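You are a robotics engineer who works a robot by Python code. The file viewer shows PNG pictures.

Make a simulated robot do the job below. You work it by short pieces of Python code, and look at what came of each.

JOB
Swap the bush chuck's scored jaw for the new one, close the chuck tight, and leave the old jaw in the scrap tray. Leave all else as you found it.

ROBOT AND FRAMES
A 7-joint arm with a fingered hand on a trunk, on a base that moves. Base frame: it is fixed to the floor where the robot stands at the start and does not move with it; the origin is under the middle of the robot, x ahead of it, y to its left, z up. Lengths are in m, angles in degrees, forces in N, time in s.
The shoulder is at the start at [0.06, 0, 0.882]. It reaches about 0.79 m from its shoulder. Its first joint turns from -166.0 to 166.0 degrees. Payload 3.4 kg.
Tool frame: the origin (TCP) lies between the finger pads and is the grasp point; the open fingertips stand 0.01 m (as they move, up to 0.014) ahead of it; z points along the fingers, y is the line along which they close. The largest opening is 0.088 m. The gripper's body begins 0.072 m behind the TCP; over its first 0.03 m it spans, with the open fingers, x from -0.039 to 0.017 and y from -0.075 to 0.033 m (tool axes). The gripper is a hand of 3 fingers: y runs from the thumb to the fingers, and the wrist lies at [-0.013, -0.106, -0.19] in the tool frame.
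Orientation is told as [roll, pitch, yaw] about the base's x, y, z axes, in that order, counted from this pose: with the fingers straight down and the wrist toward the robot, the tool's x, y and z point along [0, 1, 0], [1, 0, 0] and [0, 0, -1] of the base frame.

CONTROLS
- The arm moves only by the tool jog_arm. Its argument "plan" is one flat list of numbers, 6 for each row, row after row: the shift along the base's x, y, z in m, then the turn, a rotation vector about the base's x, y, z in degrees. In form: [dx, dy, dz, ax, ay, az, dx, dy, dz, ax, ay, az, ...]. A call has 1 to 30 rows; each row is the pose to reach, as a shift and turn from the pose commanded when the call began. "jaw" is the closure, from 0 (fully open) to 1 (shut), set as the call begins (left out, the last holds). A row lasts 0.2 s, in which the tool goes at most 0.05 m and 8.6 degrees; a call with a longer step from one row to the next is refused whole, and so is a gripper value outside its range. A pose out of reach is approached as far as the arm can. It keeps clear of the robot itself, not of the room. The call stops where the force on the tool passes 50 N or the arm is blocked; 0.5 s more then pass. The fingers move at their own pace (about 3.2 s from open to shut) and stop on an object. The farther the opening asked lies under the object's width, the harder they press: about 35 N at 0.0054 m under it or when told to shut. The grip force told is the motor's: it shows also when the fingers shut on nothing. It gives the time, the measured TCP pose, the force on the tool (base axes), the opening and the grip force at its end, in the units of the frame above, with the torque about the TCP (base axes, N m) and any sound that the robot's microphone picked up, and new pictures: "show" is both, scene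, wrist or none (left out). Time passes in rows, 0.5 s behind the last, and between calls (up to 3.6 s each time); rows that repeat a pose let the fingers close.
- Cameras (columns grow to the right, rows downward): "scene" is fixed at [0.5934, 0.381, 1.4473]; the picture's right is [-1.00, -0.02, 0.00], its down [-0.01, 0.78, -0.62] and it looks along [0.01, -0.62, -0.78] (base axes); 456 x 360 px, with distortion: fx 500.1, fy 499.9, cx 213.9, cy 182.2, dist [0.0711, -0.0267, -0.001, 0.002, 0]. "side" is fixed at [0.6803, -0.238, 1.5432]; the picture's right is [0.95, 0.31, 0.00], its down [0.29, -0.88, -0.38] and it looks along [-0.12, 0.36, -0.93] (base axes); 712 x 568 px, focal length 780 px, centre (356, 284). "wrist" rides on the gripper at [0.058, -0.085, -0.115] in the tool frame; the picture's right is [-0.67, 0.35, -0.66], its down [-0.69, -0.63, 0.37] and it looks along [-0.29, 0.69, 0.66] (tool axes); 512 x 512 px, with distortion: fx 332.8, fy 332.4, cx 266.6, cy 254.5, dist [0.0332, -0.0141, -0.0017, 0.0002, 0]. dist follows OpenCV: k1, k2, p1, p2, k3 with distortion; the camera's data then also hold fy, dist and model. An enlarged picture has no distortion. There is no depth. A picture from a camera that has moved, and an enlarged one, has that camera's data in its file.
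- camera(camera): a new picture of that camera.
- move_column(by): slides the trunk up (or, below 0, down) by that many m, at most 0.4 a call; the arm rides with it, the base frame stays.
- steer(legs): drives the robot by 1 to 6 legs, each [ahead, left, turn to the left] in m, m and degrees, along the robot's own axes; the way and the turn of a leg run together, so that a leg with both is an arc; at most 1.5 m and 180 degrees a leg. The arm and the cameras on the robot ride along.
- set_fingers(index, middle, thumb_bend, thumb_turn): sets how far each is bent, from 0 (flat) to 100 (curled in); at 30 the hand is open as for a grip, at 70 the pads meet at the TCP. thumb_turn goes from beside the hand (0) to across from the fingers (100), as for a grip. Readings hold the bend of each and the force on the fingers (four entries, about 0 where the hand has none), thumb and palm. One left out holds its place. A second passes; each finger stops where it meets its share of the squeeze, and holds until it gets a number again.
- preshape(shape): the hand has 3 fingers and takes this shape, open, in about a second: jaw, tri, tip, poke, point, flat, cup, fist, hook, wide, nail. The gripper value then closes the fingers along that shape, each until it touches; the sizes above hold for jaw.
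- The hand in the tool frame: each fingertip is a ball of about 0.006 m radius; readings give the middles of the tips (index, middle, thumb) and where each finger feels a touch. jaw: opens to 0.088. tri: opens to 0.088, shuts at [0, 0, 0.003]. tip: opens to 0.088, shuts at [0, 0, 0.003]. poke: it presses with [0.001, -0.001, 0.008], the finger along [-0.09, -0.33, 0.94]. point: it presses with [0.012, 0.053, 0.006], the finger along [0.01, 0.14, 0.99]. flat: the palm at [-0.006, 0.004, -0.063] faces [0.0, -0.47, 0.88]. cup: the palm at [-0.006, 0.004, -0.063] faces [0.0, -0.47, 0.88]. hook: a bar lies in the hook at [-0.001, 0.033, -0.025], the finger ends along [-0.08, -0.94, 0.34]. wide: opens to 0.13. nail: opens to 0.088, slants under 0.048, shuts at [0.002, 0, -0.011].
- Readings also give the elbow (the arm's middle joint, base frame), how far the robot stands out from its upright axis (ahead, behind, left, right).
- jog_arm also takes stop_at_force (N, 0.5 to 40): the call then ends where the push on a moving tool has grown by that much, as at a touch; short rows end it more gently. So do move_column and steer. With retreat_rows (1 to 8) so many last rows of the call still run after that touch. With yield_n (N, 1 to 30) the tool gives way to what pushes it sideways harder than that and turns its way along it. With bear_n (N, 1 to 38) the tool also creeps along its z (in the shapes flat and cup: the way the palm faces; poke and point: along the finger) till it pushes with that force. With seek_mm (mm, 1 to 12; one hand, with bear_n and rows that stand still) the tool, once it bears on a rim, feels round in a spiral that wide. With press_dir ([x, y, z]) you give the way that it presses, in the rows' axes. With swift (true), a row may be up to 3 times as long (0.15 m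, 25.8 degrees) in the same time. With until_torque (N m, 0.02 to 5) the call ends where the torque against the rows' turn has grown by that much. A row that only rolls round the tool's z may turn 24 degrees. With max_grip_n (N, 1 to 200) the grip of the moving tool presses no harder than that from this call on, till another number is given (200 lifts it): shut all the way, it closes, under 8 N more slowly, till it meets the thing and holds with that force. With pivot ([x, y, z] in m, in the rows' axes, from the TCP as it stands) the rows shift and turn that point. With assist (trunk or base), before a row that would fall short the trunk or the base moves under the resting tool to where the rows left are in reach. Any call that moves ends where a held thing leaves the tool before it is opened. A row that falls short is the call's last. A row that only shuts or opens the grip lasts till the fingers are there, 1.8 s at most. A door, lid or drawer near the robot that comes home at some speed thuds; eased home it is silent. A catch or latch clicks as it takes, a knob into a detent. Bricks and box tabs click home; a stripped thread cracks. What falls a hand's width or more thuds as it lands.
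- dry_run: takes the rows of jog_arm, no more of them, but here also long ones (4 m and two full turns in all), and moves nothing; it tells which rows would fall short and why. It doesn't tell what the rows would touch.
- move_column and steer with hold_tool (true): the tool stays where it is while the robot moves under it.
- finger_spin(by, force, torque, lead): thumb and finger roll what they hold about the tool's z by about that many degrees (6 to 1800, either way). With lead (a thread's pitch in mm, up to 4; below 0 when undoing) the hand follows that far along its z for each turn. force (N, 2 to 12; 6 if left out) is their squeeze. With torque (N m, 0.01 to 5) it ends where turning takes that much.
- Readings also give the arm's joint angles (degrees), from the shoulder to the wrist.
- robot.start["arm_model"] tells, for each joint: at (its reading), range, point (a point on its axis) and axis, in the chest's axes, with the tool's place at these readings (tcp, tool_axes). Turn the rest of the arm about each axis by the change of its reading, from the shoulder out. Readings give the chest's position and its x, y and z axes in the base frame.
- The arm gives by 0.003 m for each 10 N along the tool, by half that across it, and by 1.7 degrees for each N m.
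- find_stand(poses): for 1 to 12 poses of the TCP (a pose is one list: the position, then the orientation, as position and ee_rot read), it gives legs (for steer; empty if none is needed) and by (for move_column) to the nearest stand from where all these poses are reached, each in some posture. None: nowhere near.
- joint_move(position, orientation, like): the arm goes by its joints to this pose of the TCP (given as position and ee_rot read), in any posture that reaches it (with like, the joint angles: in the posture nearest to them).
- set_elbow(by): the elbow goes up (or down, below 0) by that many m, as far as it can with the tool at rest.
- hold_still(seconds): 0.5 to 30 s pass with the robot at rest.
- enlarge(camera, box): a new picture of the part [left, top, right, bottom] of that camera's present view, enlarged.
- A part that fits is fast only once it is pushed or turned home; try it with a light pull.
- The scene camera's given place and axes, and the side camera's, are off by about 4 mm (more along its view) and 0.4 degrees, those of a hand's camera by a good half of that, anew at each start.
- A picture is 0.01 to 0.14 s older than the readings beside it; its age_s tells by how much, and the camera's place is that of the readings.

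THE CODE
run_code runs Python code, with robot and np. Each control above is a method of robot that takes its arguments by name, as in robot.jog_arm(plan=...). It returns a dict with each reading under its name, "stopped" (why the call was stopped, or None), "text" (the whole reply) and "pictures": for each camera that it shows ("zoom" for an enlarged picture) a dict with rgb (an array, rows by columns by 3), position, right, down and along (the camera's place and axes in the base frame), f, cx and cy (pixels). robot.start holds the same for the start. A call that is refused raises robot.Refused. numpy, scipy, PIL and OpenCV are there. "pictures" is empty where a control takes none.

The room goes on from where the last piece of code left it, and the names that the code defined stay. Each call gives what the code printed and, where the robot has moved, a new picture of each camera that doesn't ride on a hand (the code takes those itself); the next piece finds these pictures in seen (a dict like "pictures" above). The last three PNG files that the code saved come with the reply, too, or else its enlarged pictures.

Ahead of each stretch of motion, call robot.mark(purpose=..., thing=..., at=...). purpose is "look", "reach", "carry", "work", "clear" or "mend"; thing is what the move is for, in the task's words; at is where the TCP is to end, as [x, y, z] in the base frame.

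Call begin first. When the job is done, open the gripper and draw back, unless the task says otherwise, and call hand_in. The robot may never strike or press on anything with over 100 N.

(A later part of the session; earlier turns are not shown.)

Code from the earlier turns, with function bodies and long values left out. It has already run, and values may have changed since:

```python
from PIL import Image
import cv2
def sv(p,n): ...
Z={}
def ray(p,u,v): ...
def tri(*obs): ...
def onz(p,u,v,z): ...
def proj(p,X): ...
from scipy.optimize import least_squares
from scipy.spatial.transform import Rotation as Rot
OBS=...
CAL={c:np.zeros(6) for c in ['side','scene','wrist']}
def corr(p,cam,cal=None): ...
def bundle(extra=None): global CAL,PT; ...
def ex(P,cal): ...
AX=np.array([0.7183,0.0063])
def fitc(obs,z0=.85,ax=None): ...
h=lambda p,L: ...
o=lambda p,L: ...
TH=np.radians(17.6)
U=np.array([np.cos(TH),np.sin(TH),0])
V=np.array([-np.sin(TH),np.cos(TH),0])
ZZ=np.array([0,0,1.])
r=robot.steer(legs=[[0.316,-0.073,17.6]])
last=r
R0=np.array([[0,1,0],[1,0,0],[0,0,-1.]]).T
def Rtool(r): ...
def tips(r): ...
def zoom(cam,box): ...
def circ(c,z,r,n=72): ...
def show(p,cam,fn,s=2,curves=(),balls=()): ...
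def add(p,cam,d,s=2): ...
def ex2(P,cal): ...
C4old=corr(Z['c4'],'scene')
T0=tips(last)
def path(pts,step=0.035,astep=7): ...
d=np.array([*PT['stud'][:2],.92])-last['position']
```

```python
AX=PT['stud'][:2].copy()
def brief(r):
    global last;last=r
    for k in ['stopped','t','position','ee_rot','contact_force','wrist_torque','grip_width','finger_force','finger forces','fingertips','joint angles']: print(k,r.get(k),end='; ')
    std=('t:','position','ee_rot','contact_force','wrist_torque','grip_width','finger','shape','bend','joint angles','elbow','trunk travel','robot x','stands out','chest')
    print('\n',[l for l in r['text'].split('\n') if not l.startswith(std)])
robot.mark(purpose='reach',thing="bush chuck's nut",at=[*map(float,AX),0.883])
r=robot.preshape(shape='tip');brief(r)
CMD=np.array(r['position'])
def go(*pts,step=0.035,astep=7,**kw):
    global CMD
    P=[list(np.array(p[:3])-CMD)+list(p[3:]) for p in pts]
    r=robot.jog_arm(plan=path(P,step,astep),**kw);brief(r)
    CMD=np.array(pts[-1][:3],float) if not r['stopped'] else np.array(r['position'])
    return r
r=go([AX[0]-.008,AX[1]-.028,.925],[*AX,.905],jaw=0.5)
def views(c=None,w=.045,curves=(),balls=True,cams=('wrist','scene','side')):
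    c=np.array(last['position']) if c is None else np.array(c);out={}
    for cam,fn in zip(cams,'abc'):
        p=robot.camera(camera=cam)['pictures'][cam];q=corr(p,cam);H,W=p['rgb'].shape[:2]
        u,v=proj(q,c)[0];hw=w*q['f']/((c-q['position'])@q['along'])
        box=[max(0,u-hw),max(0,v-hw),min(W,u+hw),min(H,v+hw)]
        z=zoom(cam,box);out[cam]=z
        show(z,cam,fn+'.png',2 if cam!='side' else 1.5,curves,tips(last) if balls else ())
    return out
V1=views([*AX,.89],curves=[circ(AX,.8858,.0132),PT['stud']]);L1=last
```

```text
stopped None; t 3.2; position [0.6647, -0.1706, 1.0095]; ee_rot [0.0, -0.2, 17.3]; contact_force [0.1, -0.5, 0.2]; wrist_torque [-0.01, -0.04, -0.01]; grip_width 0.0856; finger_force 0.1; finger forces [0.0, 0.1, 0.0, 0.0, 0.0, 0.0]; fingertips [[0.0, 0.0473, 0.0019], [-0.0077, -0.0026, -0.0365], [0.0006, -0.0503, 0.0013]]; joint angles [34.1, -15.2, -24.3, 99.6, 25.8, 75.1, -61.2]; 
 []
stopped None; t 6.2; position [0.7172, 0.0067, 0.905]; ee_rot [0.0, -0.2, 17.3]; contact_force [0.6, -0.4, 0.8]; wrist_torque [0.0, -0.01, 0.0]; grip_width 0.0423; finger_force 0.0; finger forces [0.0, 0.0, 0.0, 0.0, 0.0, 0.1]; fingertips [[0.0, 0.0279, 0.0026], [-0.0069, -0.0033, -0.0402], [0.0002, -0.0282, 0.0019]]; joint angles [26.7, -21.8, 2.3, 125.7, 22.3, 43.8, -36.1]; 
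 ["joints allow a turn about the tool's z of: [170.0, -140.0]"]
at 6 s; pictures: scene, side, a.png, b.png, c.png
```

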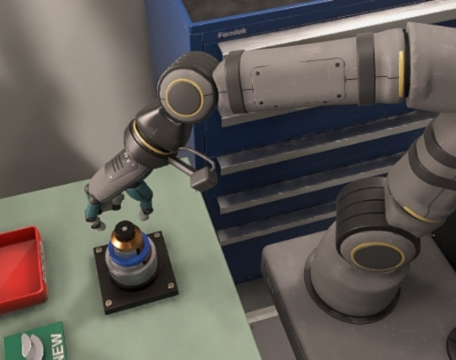

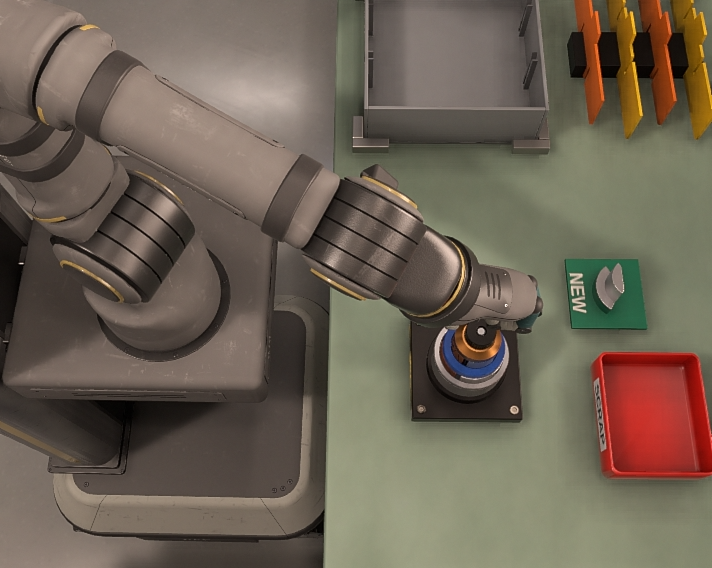

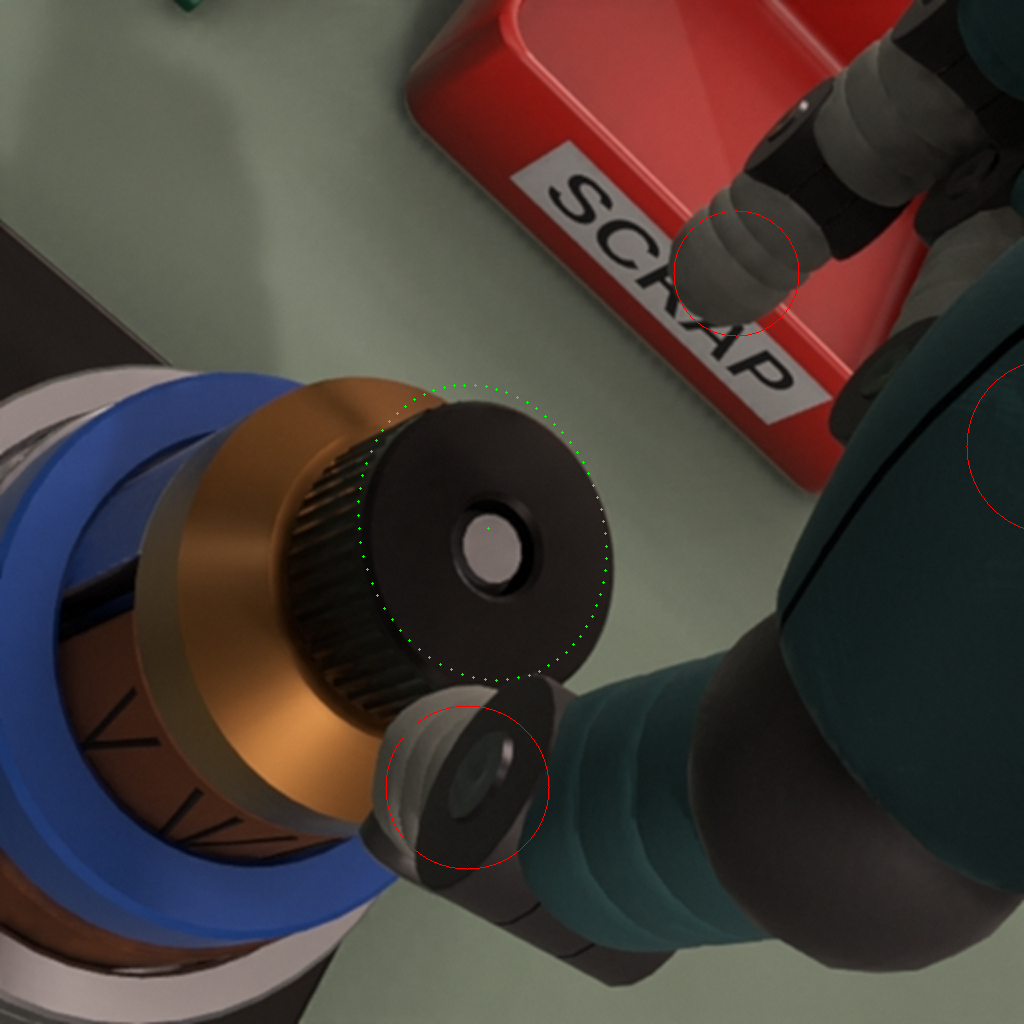

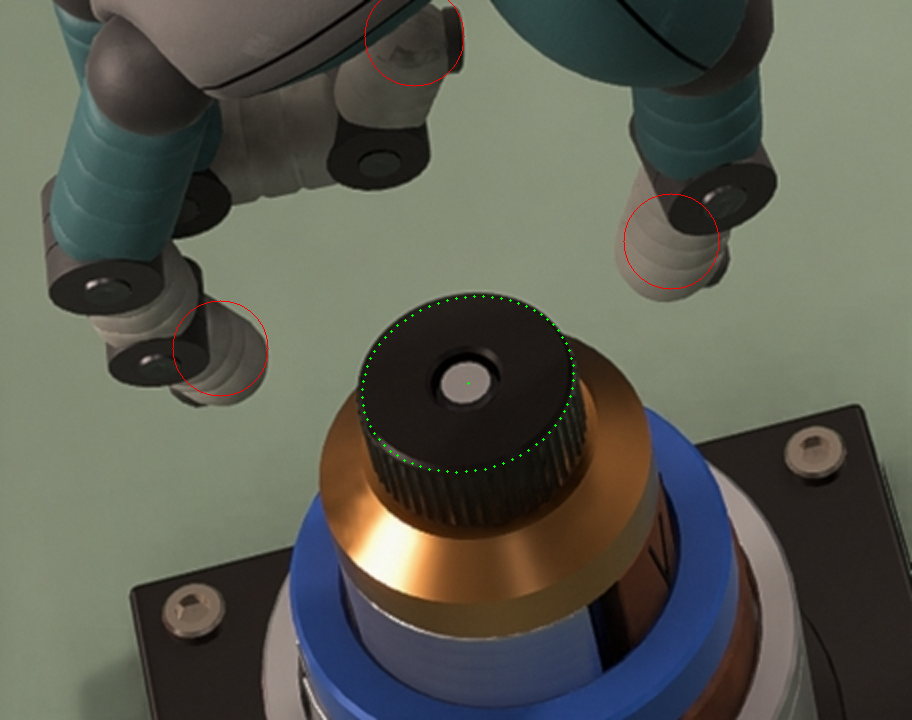

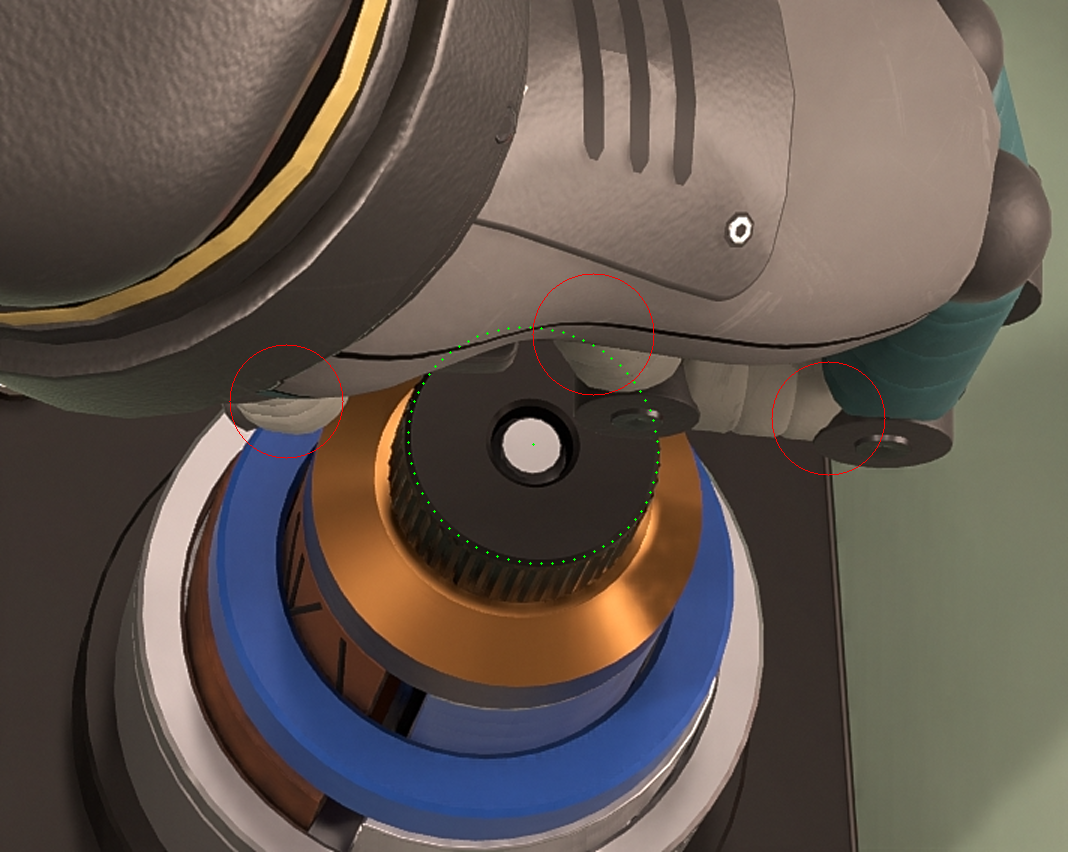

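```python
STOPS={0:robot.start,1:dict(position=[0.6649,-0.1706,1.0095],ee_rot=[0,-.2,17.3],fingertips=robot.start['fingertips']),2:L1}
Z['w1']['stop']=0;Z['w3']['stop']=1;Z['w4']['stop']=1;V1['wrist']['stop']=2
add(V1['wrist'],'wrist',{'stud':(493,549),'gBL':(189,8)})
add(V1['scene'],'scene',{'stud':(465,382),'sBR':(194,610),'sBL':(815,451)})
add(V1['side'],'side',{'stud':(531,445)},1.5)
TOB=[]
def addt(stop,i,p,cam,a,s=2): TOB.append((stop,i,cam,p,((a[0]+.5)/s-.5,(a[1]+.5)/s-.5)))
addt(2,0,V1['wrist'],'wrist',(731,265));addt(2,2,V1['wrist'],'wrist',(463,776))
addt(2,0,V1['scene'],'scene',(221,359));addt(2,2,V1['scene'],'scene',(667,249));addt(2,2,V1['side'],'side',(283,372),1.5)
addt(1,0,Z['c4'],'scene',(191,568));addt(1,2,Z['c4'],'scene',(796,429))
def moved(q,r,d):
    Rd=Rot.from_rotvec(d[3:]).as_matrix();P=np.array(r['position']);q=dict(q)
    q['position']=P+d[:3]+Rd@(q['position']-P)
    for k in ['right','down','along']: q[k]=Rd@q[k]
    return q
def bundle2():
    global CAL,PT,DS
    names=sorted(set(o[0] for o in OBS));cams=['side','scene','wrist'];st=sorted(STOPS);n0=18+6*len(st)
    X0=[PT[n] if n in PT else tri(*[(o[2],*o[3]) for o in OBS if o[0]==n])[0] for n in names]
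    def un(x): return {c:x[6*i:6*i+6] for i,c in enumerate(cams)},{s:x[18+6*i:24+6*i] for i,s in enumerate(st)},{n:x[n0+3*i:n0+3+3*i] for i,n in enumerate(names)}
    def f(x):
        cal,ds,P=un(x);res=[];cache={}
        def Q(p,c):
            if id(p) not in cache:
                q=corr(p,c,cal)
                cache[id(p)]=moved(q,STOPS[p['stop']],ds[p['stop']]) if c=='wrist' else q
            return cache[id(p)]
        for n,c,p,uv in OBS:
            q=Q(p,c);res+=list((proj(q,P[n])[0]-uv)/q['f']*np.linalg.norm(P[n]-q['position'])/0.00025)
        for s,i,c,p,uv in TOB:
            q=Q(p,c);r=STOPS[s];P0=np.array(r['position']);T=P0+ds[s][:3]+Rot.from_rotvec(ds[s][3:]).apply(tips(r)[i]-P0)
            res+=list((proj(q,T)[0]-uv)/q['f']*np.linalg.norm(T-q['position'])/0.0003)
        for c in cams:
            s=0.6 if c=='wrist' else 1
            res+=list(cal[c][:3]/(s*np.array([.0025,.0025,.004])))+list(cal[c][3:]/(s*np.radians(.25)))
        for s in st: res+=list(ds[s][:3]/.0012)+list(ds[s][3:]/np.radians(.15))
        return np.array(res+ex(P,cal))
    s=least_squares(f,np.concatenate([np.zeros(n0)]+X0),x_scale=0.001)
    CAL,DS,PT=un(s.x);print('cost',s.cost,len(s.fun));print(CAL)
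    for k in st: print(k,np.array(STOPS[k]['position'])+DS[k][:3],DS[k][:3],np.degrees(DS[k][3:]))
bundle2()
for k,v in PT.items(): print(k,v)
```

```text
cost 42.07651366254685 178
{'side': array([ 0.0022,  0.0016,  0.0017, -0.001 , -0.0005, -0.0015]), 'scene': array([ 0.0011, -0.0025, -0.0025,  0.0036,  0.0015,  0.0032]), 'wrist': array([0.0015, 0.0007, 0.0008, 0.002 , 0.0005, 0.0003])}
0 [ 0.2828 -0.2392  1.0087] [-0.0017  0.0009 -0.0005] [ 0.1141 -0.044   0.0859]
1 [ 0.6652 -0.1714  1.0095] [ 0.0003 -0.0008  0.    ] [-0.0855  0.1673  0.0907]
2 [0.7183 0.007  0.9052] [0.0011 0.0003 0.0002] [ 0.0117 -0.0923 -0.0147]
cBL [ 0.6831 -0.0626  0.7754]
cBR [ 0.7872 -0.0294  0.7752]
cTL [0.6503 0.0413 0.7752]
cTR [0.754  0.0746 0.7752]
gBL [0.8147 0.0844 0.7634]
gBR [0.8903 0.1088 0.7631]
jf1 [0.8459 0.1107 0.7797]
jtop1 [0.8479 0.1195 0.8055]
jtop2 [0.8488 0.1237 0.8056]
jtop3 [0.8411 0.1482 0.8056]
jtop4 [0.8377 0.151  0.8058]
sBL [ 0.6886 -0.052   0.7784]
sBR [ 0.7766 -0.0238  0.7784]
sTL [0.6604 0.0361 0.7783]
sTR [0.7484 0.0641 0.7784]
stud [0.7185 0.0061 0.8842]
at 6 s; pictures: none, as the robot has not moved
```

```python
AX=PT['stud'][:2].copy();CMD=np.array([0.7183,0.007,0.9052])
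r=go([*AX,.8812],step=.012,jaw=0.6)
robot.mark(purpose='work',thing="bush chuck's nut",at=[*map(float,AX),0.895])
r=robot.finger_spin(by=-360,force=10,lead=-1.5);brief(r)
V2=views([*AX,.88],w=.035,curves=[circ(AX,.8842,.0132),PT['stud']])
```

```text
stopped None; t 7.4; position [0.7179, 0.0061, 0.882]; ee_rot [0.0, -0.2, 17.3]; contact_force [0.3, 0.4, 0.2]; wrist_torque [-0.03, -0.01, -0.05]; grip_width 0.0319; finger_force 0.0; finger forces [0.0, 0.1, 0.0, 0.1, 0.1, 0.0]; fingertips [[-0.0006, 0.0245, 0.004], [-0.0079, -0.003, -0.0386], [-0.0005, -0.0241, 0.0033]]; joint angles [25.7, -20.7, 1.3, 129.5, 23.9, 39.2, -38.7]; 
 ["joints allow a turn about the tool's z of: [190.0, -160.0]"]
stopped None; t 41.4; position [0.717, 0.0066, 0.8817]; ee_rot [0.0, 0.1, 17.1]; contact_force [0.5, 0.1, 0.6]; wrist_torque [0.01, 0.02, -0.03]; grip_width 0.0306; finger_force 0.0; finger forces [0.0, 0.0, 0.0, 0.0, 0.0, 0.1]; fingertips [[-0.0006, 0.0209, 0.0038], [-0.0077, -0.0033, -0.0397], [0.0006, -0.0222, 0.0014]]; joint angles [16.8, -21.1, -5.8, 129.5, 18.2, 38.4, -33.6]; 
 ['mean force: [0.09, -0.07, -0.28]', 'strokes: 4']
at 41 s; pictures: scene, side, a.png, b.png, c.png
```

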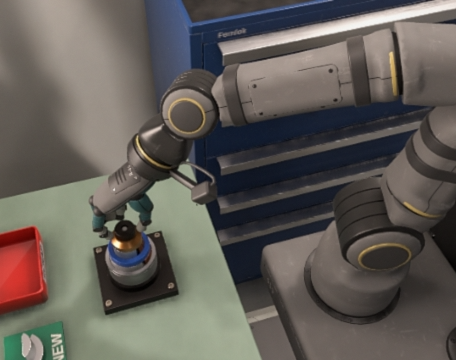

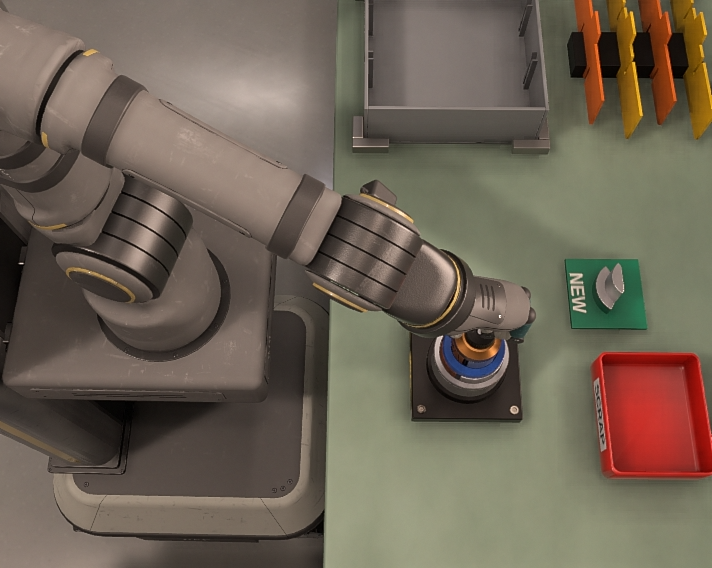

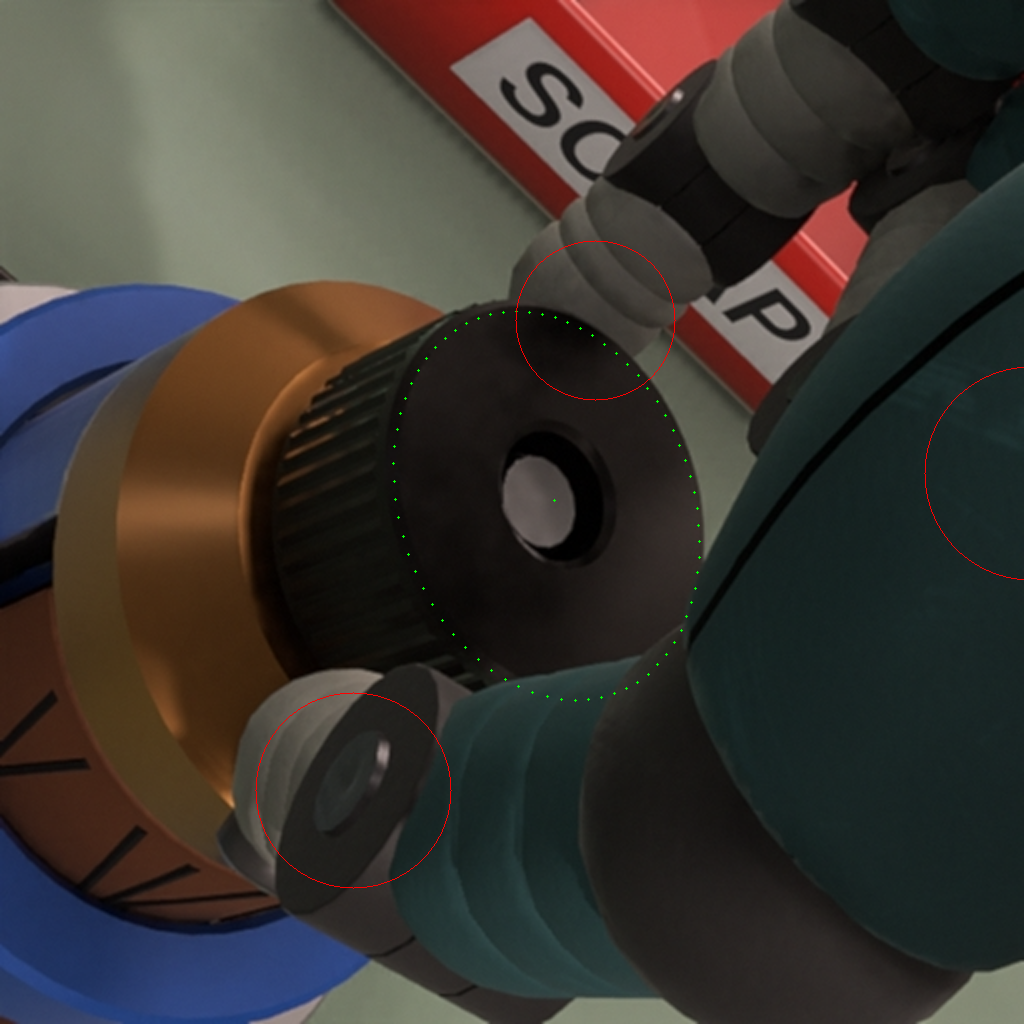

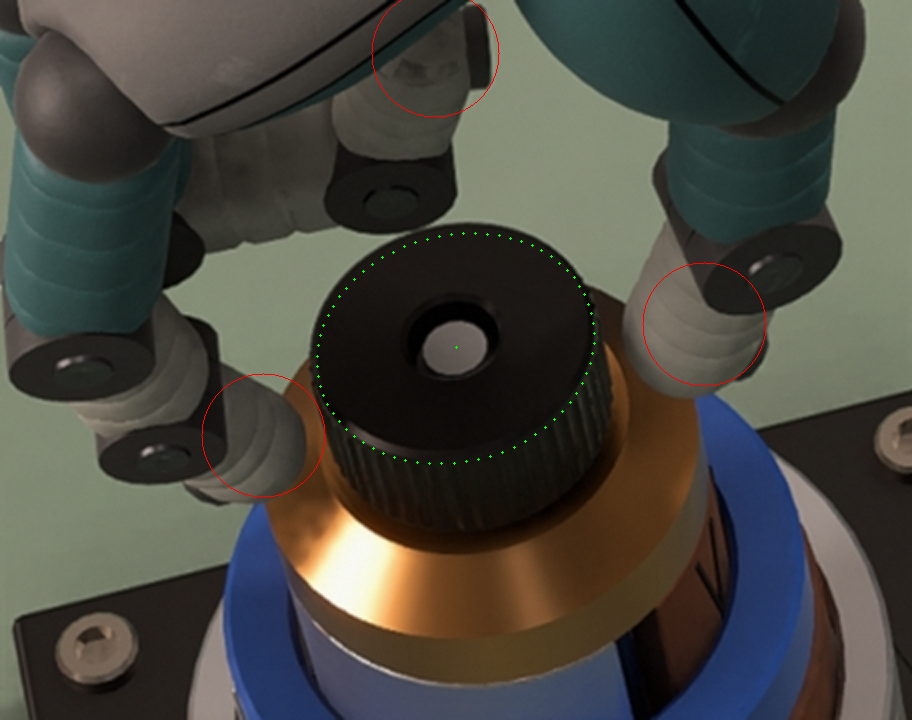

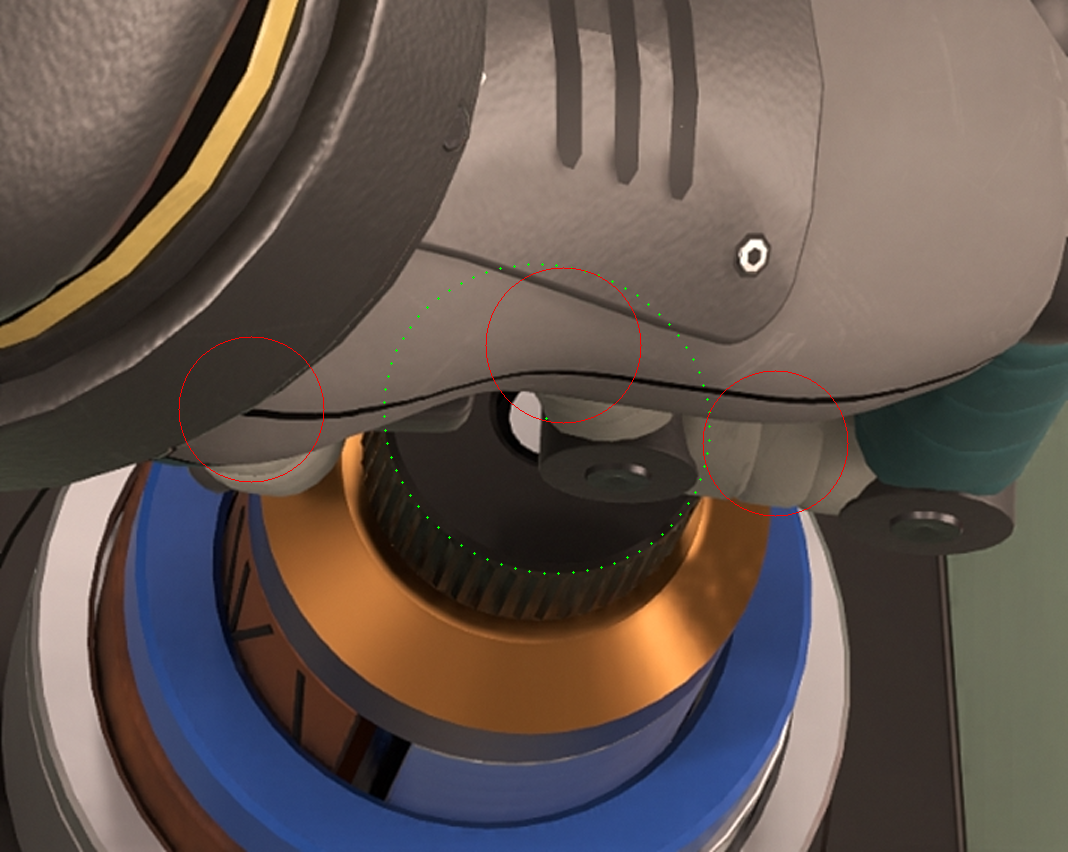

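```python
print(last['text'])
from scipy.ndimage import map_coordinates
from scipy.optimize import minimize
def edge_score(p,cam,c,z,r,arc=(0,360),q=None):
    q=corr(p,cam) if q is None else q
    if 'g' not in p:
        im=cv2.GaussianBlur(np.sqrt(p['rgb'].astype(float)),(0,0),1.0)
        p['g']=np.sqrt((cv2.Sobel(im,-1,1,0)**2+cv2.Sobel(im,-1,0,1)**2).sum(2))
    a=np.radians(np.linspace(*arc,120));uv=proj(q,np.stack([c[0]+r*np.cos(a),c[1]+r*np.sin(a),z+0*a],1))
    return np.sqrt(map_coordinates(p['g'],uv.T[::-1],order=1)).mean()
for p in (Z['c2'],V1['scene'],V2['scene']):
    zs=np.arange(.880,.890,.0001);s=[edge_score(p,'scene',AX,z,.0135,(230,350)) for z in zs];print(zs[np.argmax(s)])
```

```text
t: 41.4
position: [0.717, 0.0066, 0.8817]
ee_rot: [0.0, 0.1, 17.1]
contact_force: [0.5, 0.1, 0.6]
mean force: [0.09, -0.07, -0.28]
wrist_torque: [0.01, 0.02, -0.03]
grip_width: 0.0306
finger_force: 0.0
shape: tip
bend: [55.0, 94.0, 55.0, 100.0]
finger forces: [0.0, 0.0, 0.0, 0.0, 0.0, 0.1]
fingertips: [[-0.0006, 0.0209, 0.0038], [-0.0077, -0.0033, -0.0397], [0.0006, -0.0222, 0.0014]]
joint angles: [16.8, -21.1, -5.8, 129.5, 18.2, 38.4, -33.6]
elbow: [0.3159, -0.0135, 1.1368]
trunk travel left (down, up): [-0.355, 0.235]
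robot x, y, heading: [0.3172, -0.0298, 17.3]
stands out: [0.43, 0.263, 0.276, 0.241]
chest position: [0.3191, -0.0266, 0.8818]
chest axes: [[0.9547, 0.2976, 0.0007], [-0.2976, 0.9547, -0.0004], [-0.0008, 0.0002, 1.0]]
fingers rolled: -360.0
strokes: 4
0.8843999999999995
0.8843999999999995
0.8854999999999994
at 41 s; pictures: none, as the robot has not moved
```

```python
r=robot.finger_spin(by=-1800,force=6,lead=-1.25);brief(r);print(r['text'].split('\n')[-4:])
V3=views([*AX,.885],w=.035,curves=[PT['stud']])
def nutz(p,lo=.882,hi=.902):
    zs=np.arange(lo,hi,.0001);s=[edge_score(p,'scene',AX,z,.0135,(230,350))+edge_score(p,'scene',AX,z,.0132,(0,230)) for z in zs];return zs[np.argmax(s)]
print(nutz(V3['scene']))
```

```text
stopped None; t 114.3; position [0.7163, 0.0059, 0.8866]; ee_rot [0.2, 0.3, 146.5]; contact_force [0.3, 0.1, 0.1]; wrist_torque [0.02, 0.01, -0.05]; grip_width 0.0337; finger_force 0.1; finger forces [0.0, 0.0, 0.0, 0.0, 0.1, 0.1]; fingertips [[0.0005, 0.0228, 0.0026], [-0.0077, -0.0033, -0.0397], [-0.0001, -0.023, 0.0025]]; joint angles [-3.8, 23.9, -33.3, 82.0, 26.2, 112.4, -158.1]; 
 ['mean force: [-0.22, -0.26, -0.39]', 'strokes: 7']
['chest position: [0.3196, -0.0265, 0.8818]', 'chest axes: [[0.9547, 0.2976, 0.0002], [-0.2976, 0.9547, -0.0004], [-0.0003, 0.0003, 1.0]]', 'fingers rolled: -1030.0', 'strokes: 7']
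0.8859999999999996
at 114 s; pictures: scene, side, a.png, b.png, c.png
```

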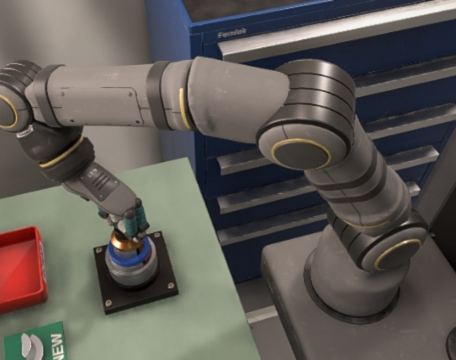

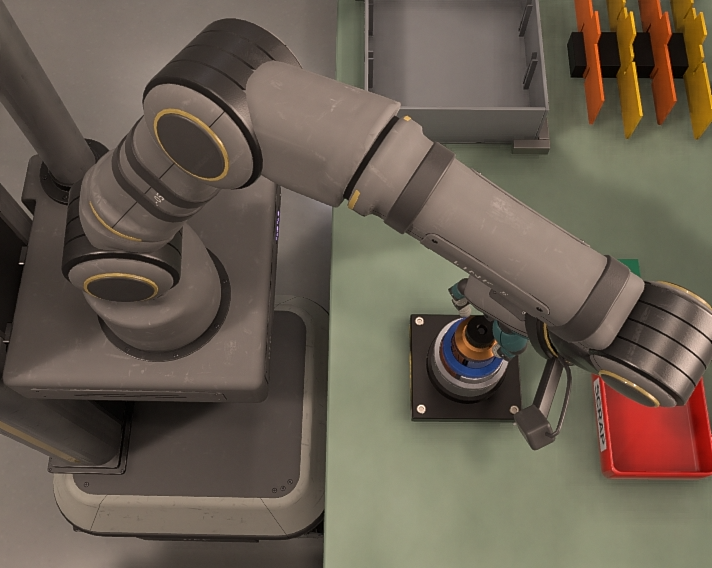

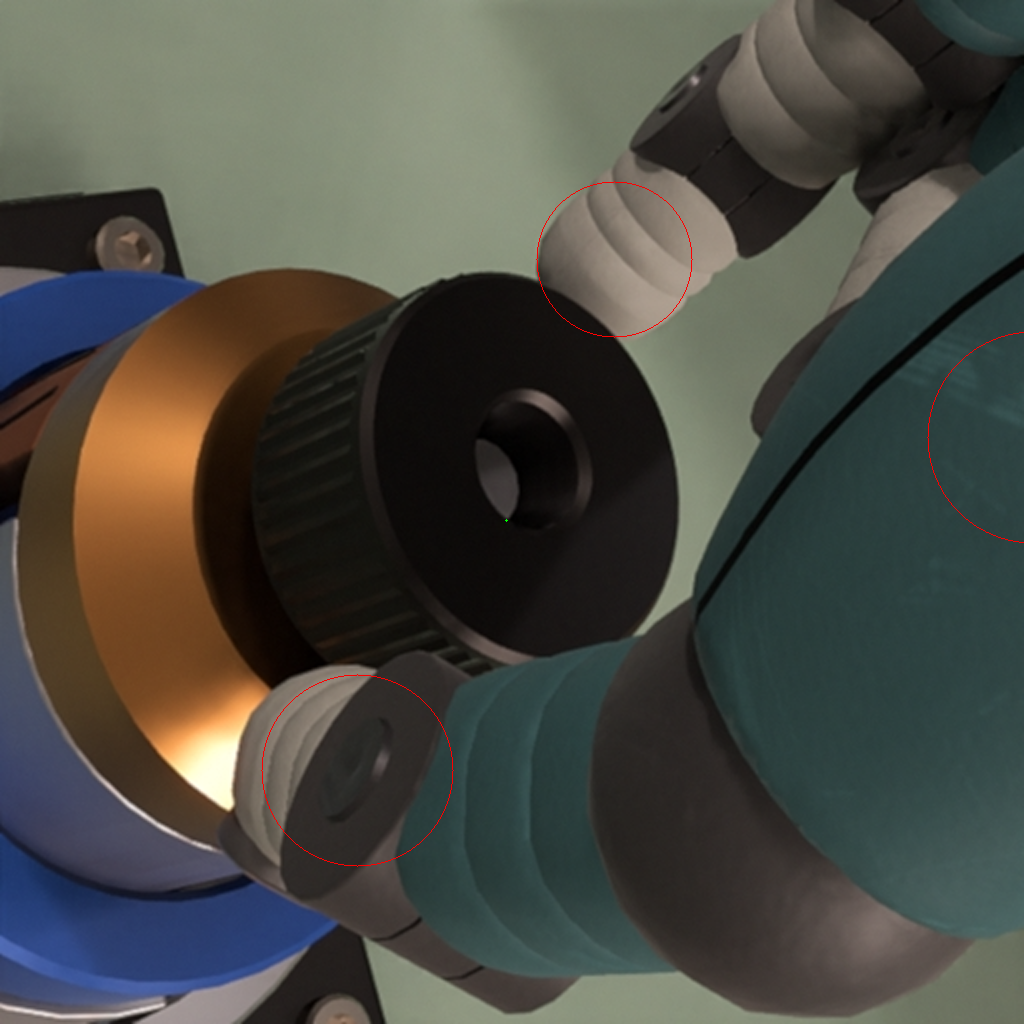

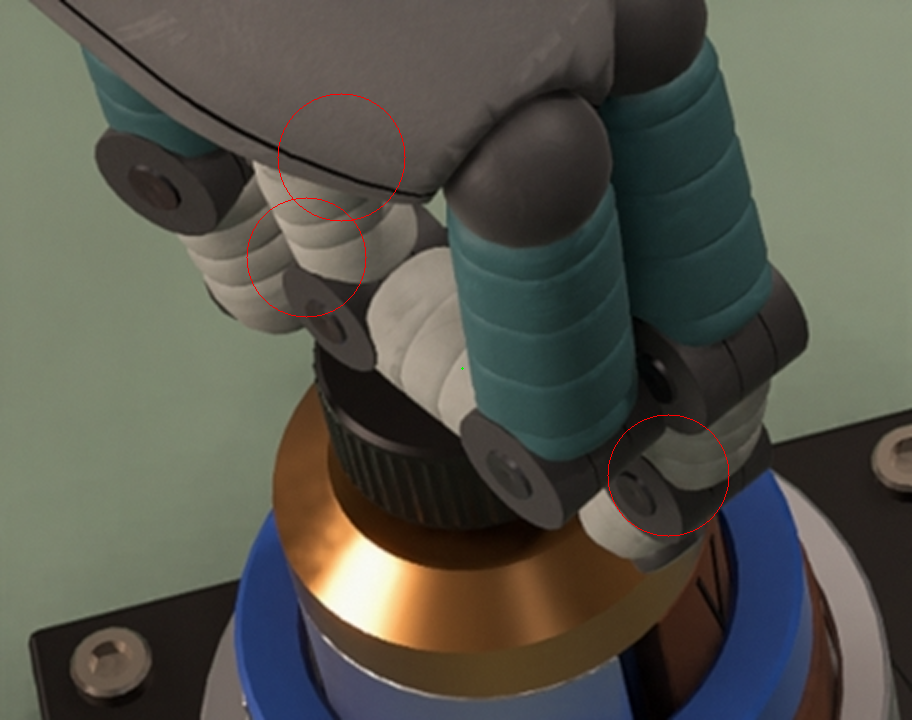

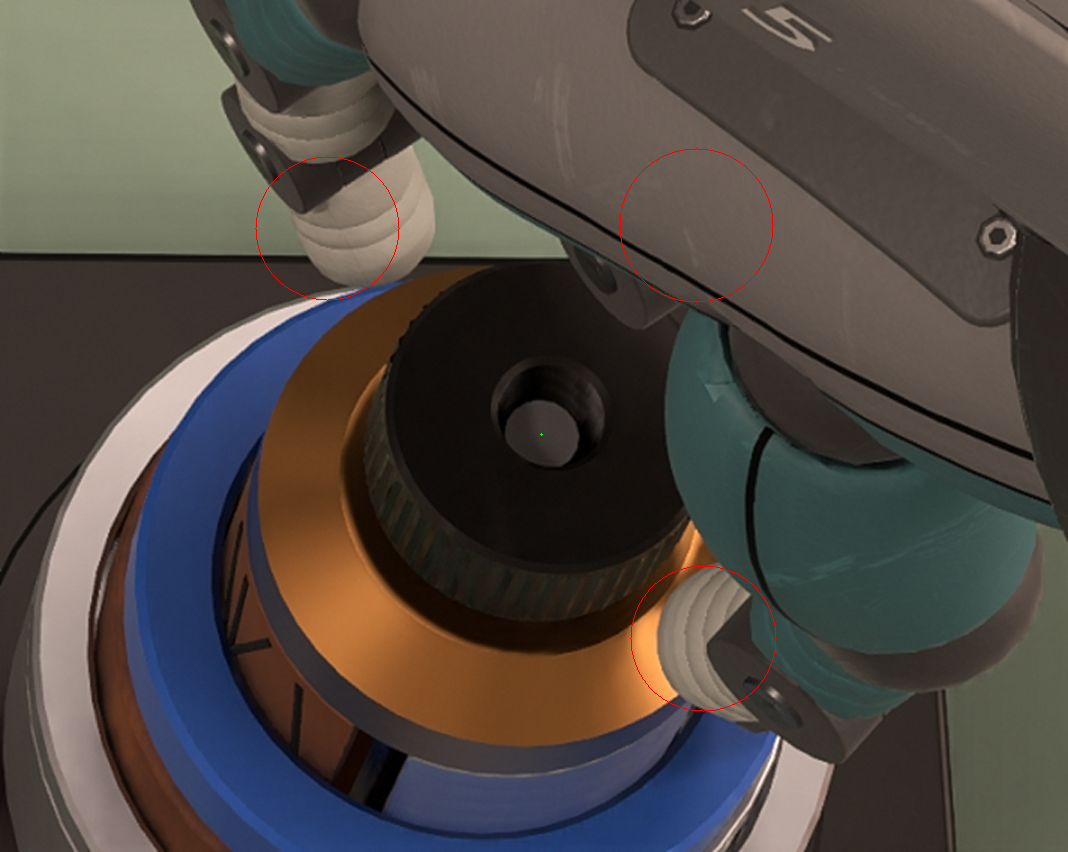

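```python
def nutz_side(p,arc=(150,320),lo=.882,hi=.902):
    zs=np.arange(lo,hi,.0001);s=[edge_score(p,'side',AX,z,.0045,(0,360))+edge_score(p,'side',AX,z,.0128,arc) for z in zs];return zs[np.argmax(s)]
print(nutz_side(V3['side']))
r=robot.finger_spin(by=-1800,force=6,lead=-1.25);brief(r);print(r['text'].split('\n')[-3:])
V4=views([*AX,.885],w=.035,curves=[PT['stud']])
print(nutz(V4['scene']),nutz_side(V4['side']))
```

```text
0.8892999999999992
stopped it has come off its thread and is still held; t 129.3; position [0.7144, 0.0036, 0.8909]; ee_rot [0.2, 0.4, 146.5]; contact_force [1.4, 0.6, -0.6]; wrist_torque [-0.01, -0.01, 0.02]; grip_width 0.023; finger_force 2.6; finger forces [2.4, 0.1, 0.1, 0.1, 2.9, 0.1]; fingertips [[-0.0003, 0.0176, 0.0038], [-0.0063, -0.0039, -0.0451], [0.0003, -0.0182, 0.0032]]; joint angles [-2.3, 22.8, -31.6, 82.0, 25.2, 112.7, -157.6]; 
 ['touch: [[-0.0005, 0.0133, 0.0032], -, [-0.0008, -0.0126, 0.0032]]', 'strokes: 2', 'stopped: it has come off its thread and is still held']
['fingers rolled: -180.0', 'strokes: 2', 'stopped: it has come off its thread and is still held']
0.8928999999999988 0.8922999999999989
at 129 s; pictures: scene, side, a.png, b.png, c.png
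```

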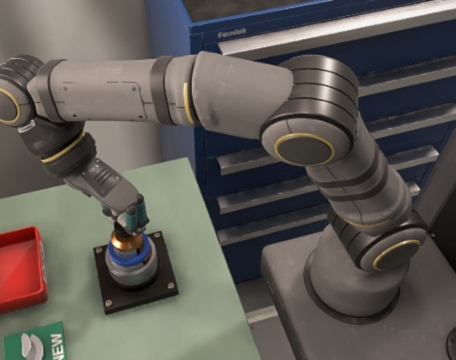

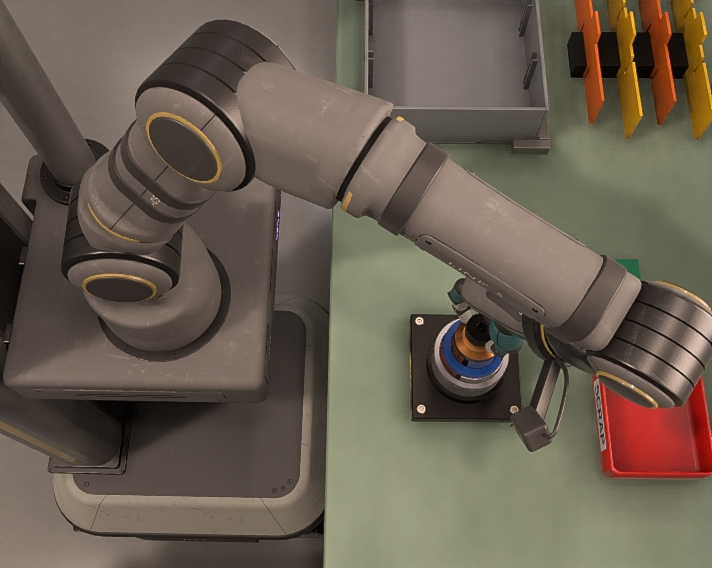

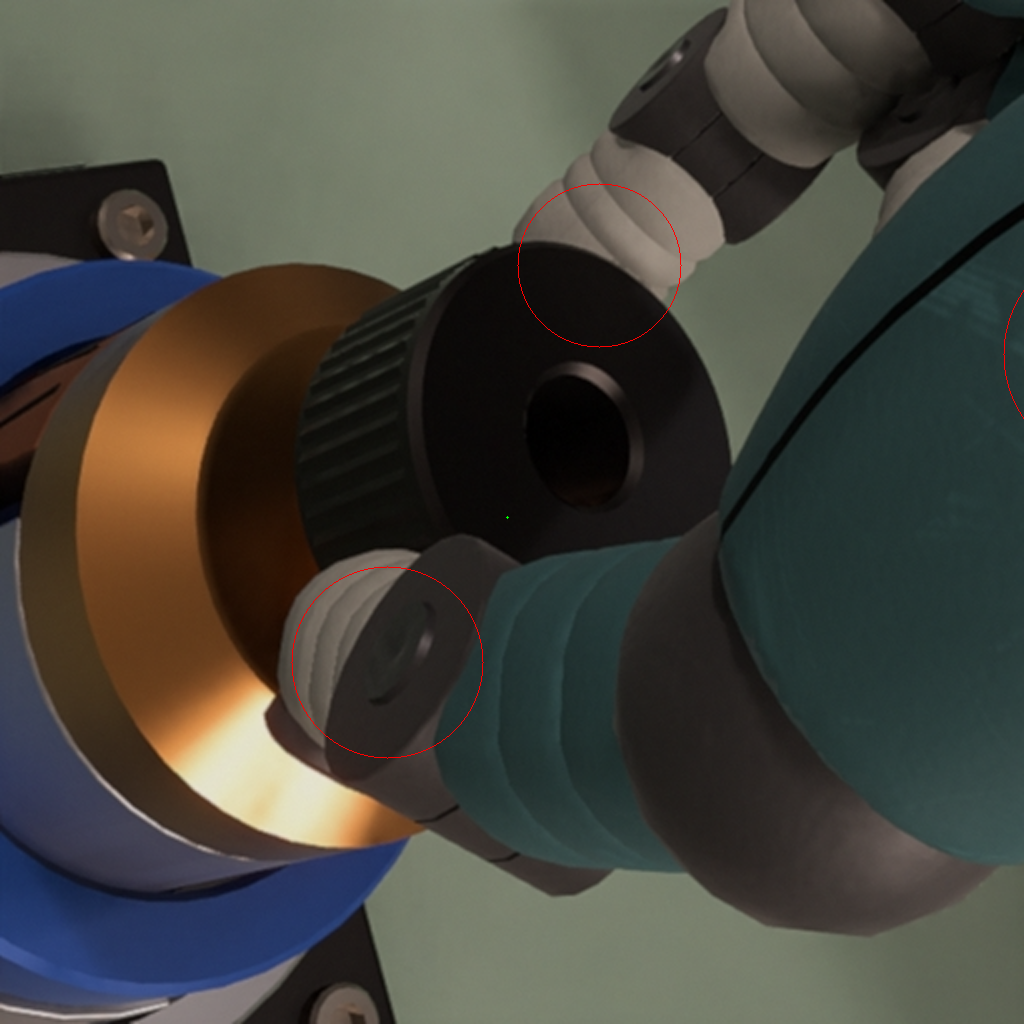

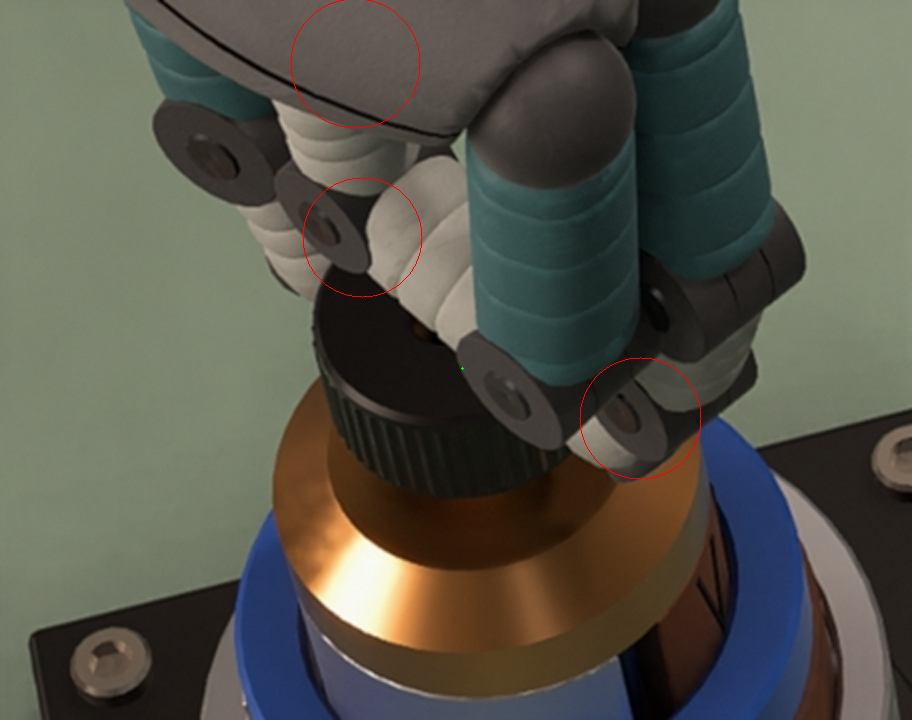

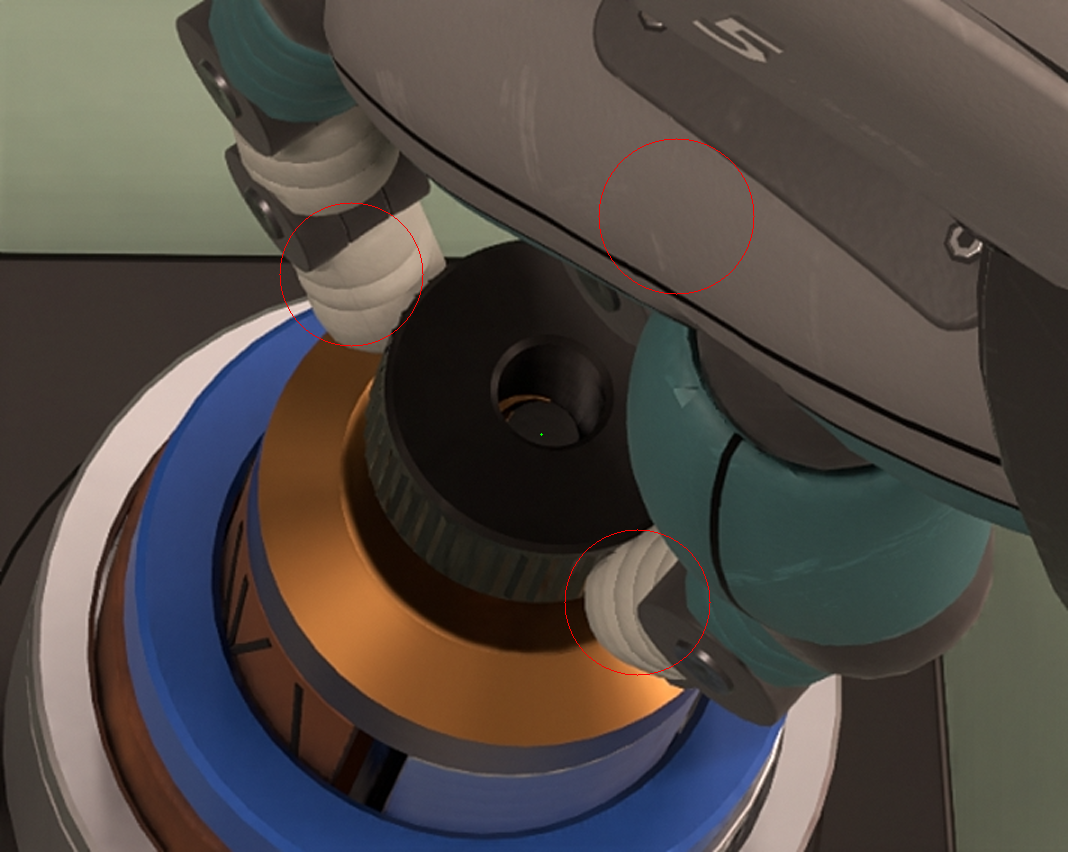

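```python
def uv(u,v,z): return u*U+v*V+z*ZZ
def touv(X): X=np.array(X);return np.array([X@U,X@V,X[2]])
CMD=np.array([0.7164,0.0039,0.891])
NP=uv(.825,-.04,.7715)
robot.mark(purpose='carry',thing="bush chuck's nut",at=[float(x) for x in NP])
pts=[[*CMD[:2],.897],[*CMD[:2],.905],[*CMD[:2],.917,0,0,-4],[*(CMD[:2]*.25+NP[:2]*.75),.905,0,0,-100],[*NP[:2],.83,0,0,-128.9],[*NP[:2],.795,0,0,-128.9],[*NP[:2],.78,0,0,-128.9]]
pl=path([list(np.array(p[:3])-CMD)+list(p[3:]) for p in pts],.035,8);d=robot.dry_run(plan=pl);print(len(pl)//6,d['text'])
if 'every row' in d['text']:
    r=go(*pts,astep=8,jaw=1,max_grip_n=6)
    V5=views(w=.035,cams=('wrist',))
    Z['s3']=zoom('side',[420,305,530,405]);show(Z['s3'],'side','b.png',1.5)
    Z['c5']=zoom('scene',[98,215,168,290]);show(Z['c5'],'scene','c.png',2)
```

```text
21 every row is in reach
fingertips at the last pose, as now bent (base frame): [[0.813, 0.217, 0.777], [0.797, 0.204, 0.825], [0.78, 0.206, 0.778]]
stopped None; t 134.1; position [0.7965, 0.211, 0.781]; ee_rot [0.0, 0.7, 17.7]; contact_force [-0.2, -0.8, -0.7]; wrist_torque [0.01, -0.01, 0.02]; grip_width 0.0235; finger_force 3.4; finger forces [2.8, 0.0, 0.0, 0.1, 2.9, 0.1]; fingertips [[-0.0003, 0.0176, 0.0038], [-0.0072, -0.0029, -0.0459], [0.0003, -0.019, 0.0012]]; joint angles [-31.1, 15.4, -21.9, 111.4, -3.2, 18.5, 14.0]; 
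 ['touch: [[-0.0011, 0.0135, 0.0026], -, [-0.0009, -0.0126, 0.0017]]', "joints allow a turn about the tool's z of: [130.0, 0.0]"]
at 134 s; pictures: scene, side, a.png, b.png, c.png
```

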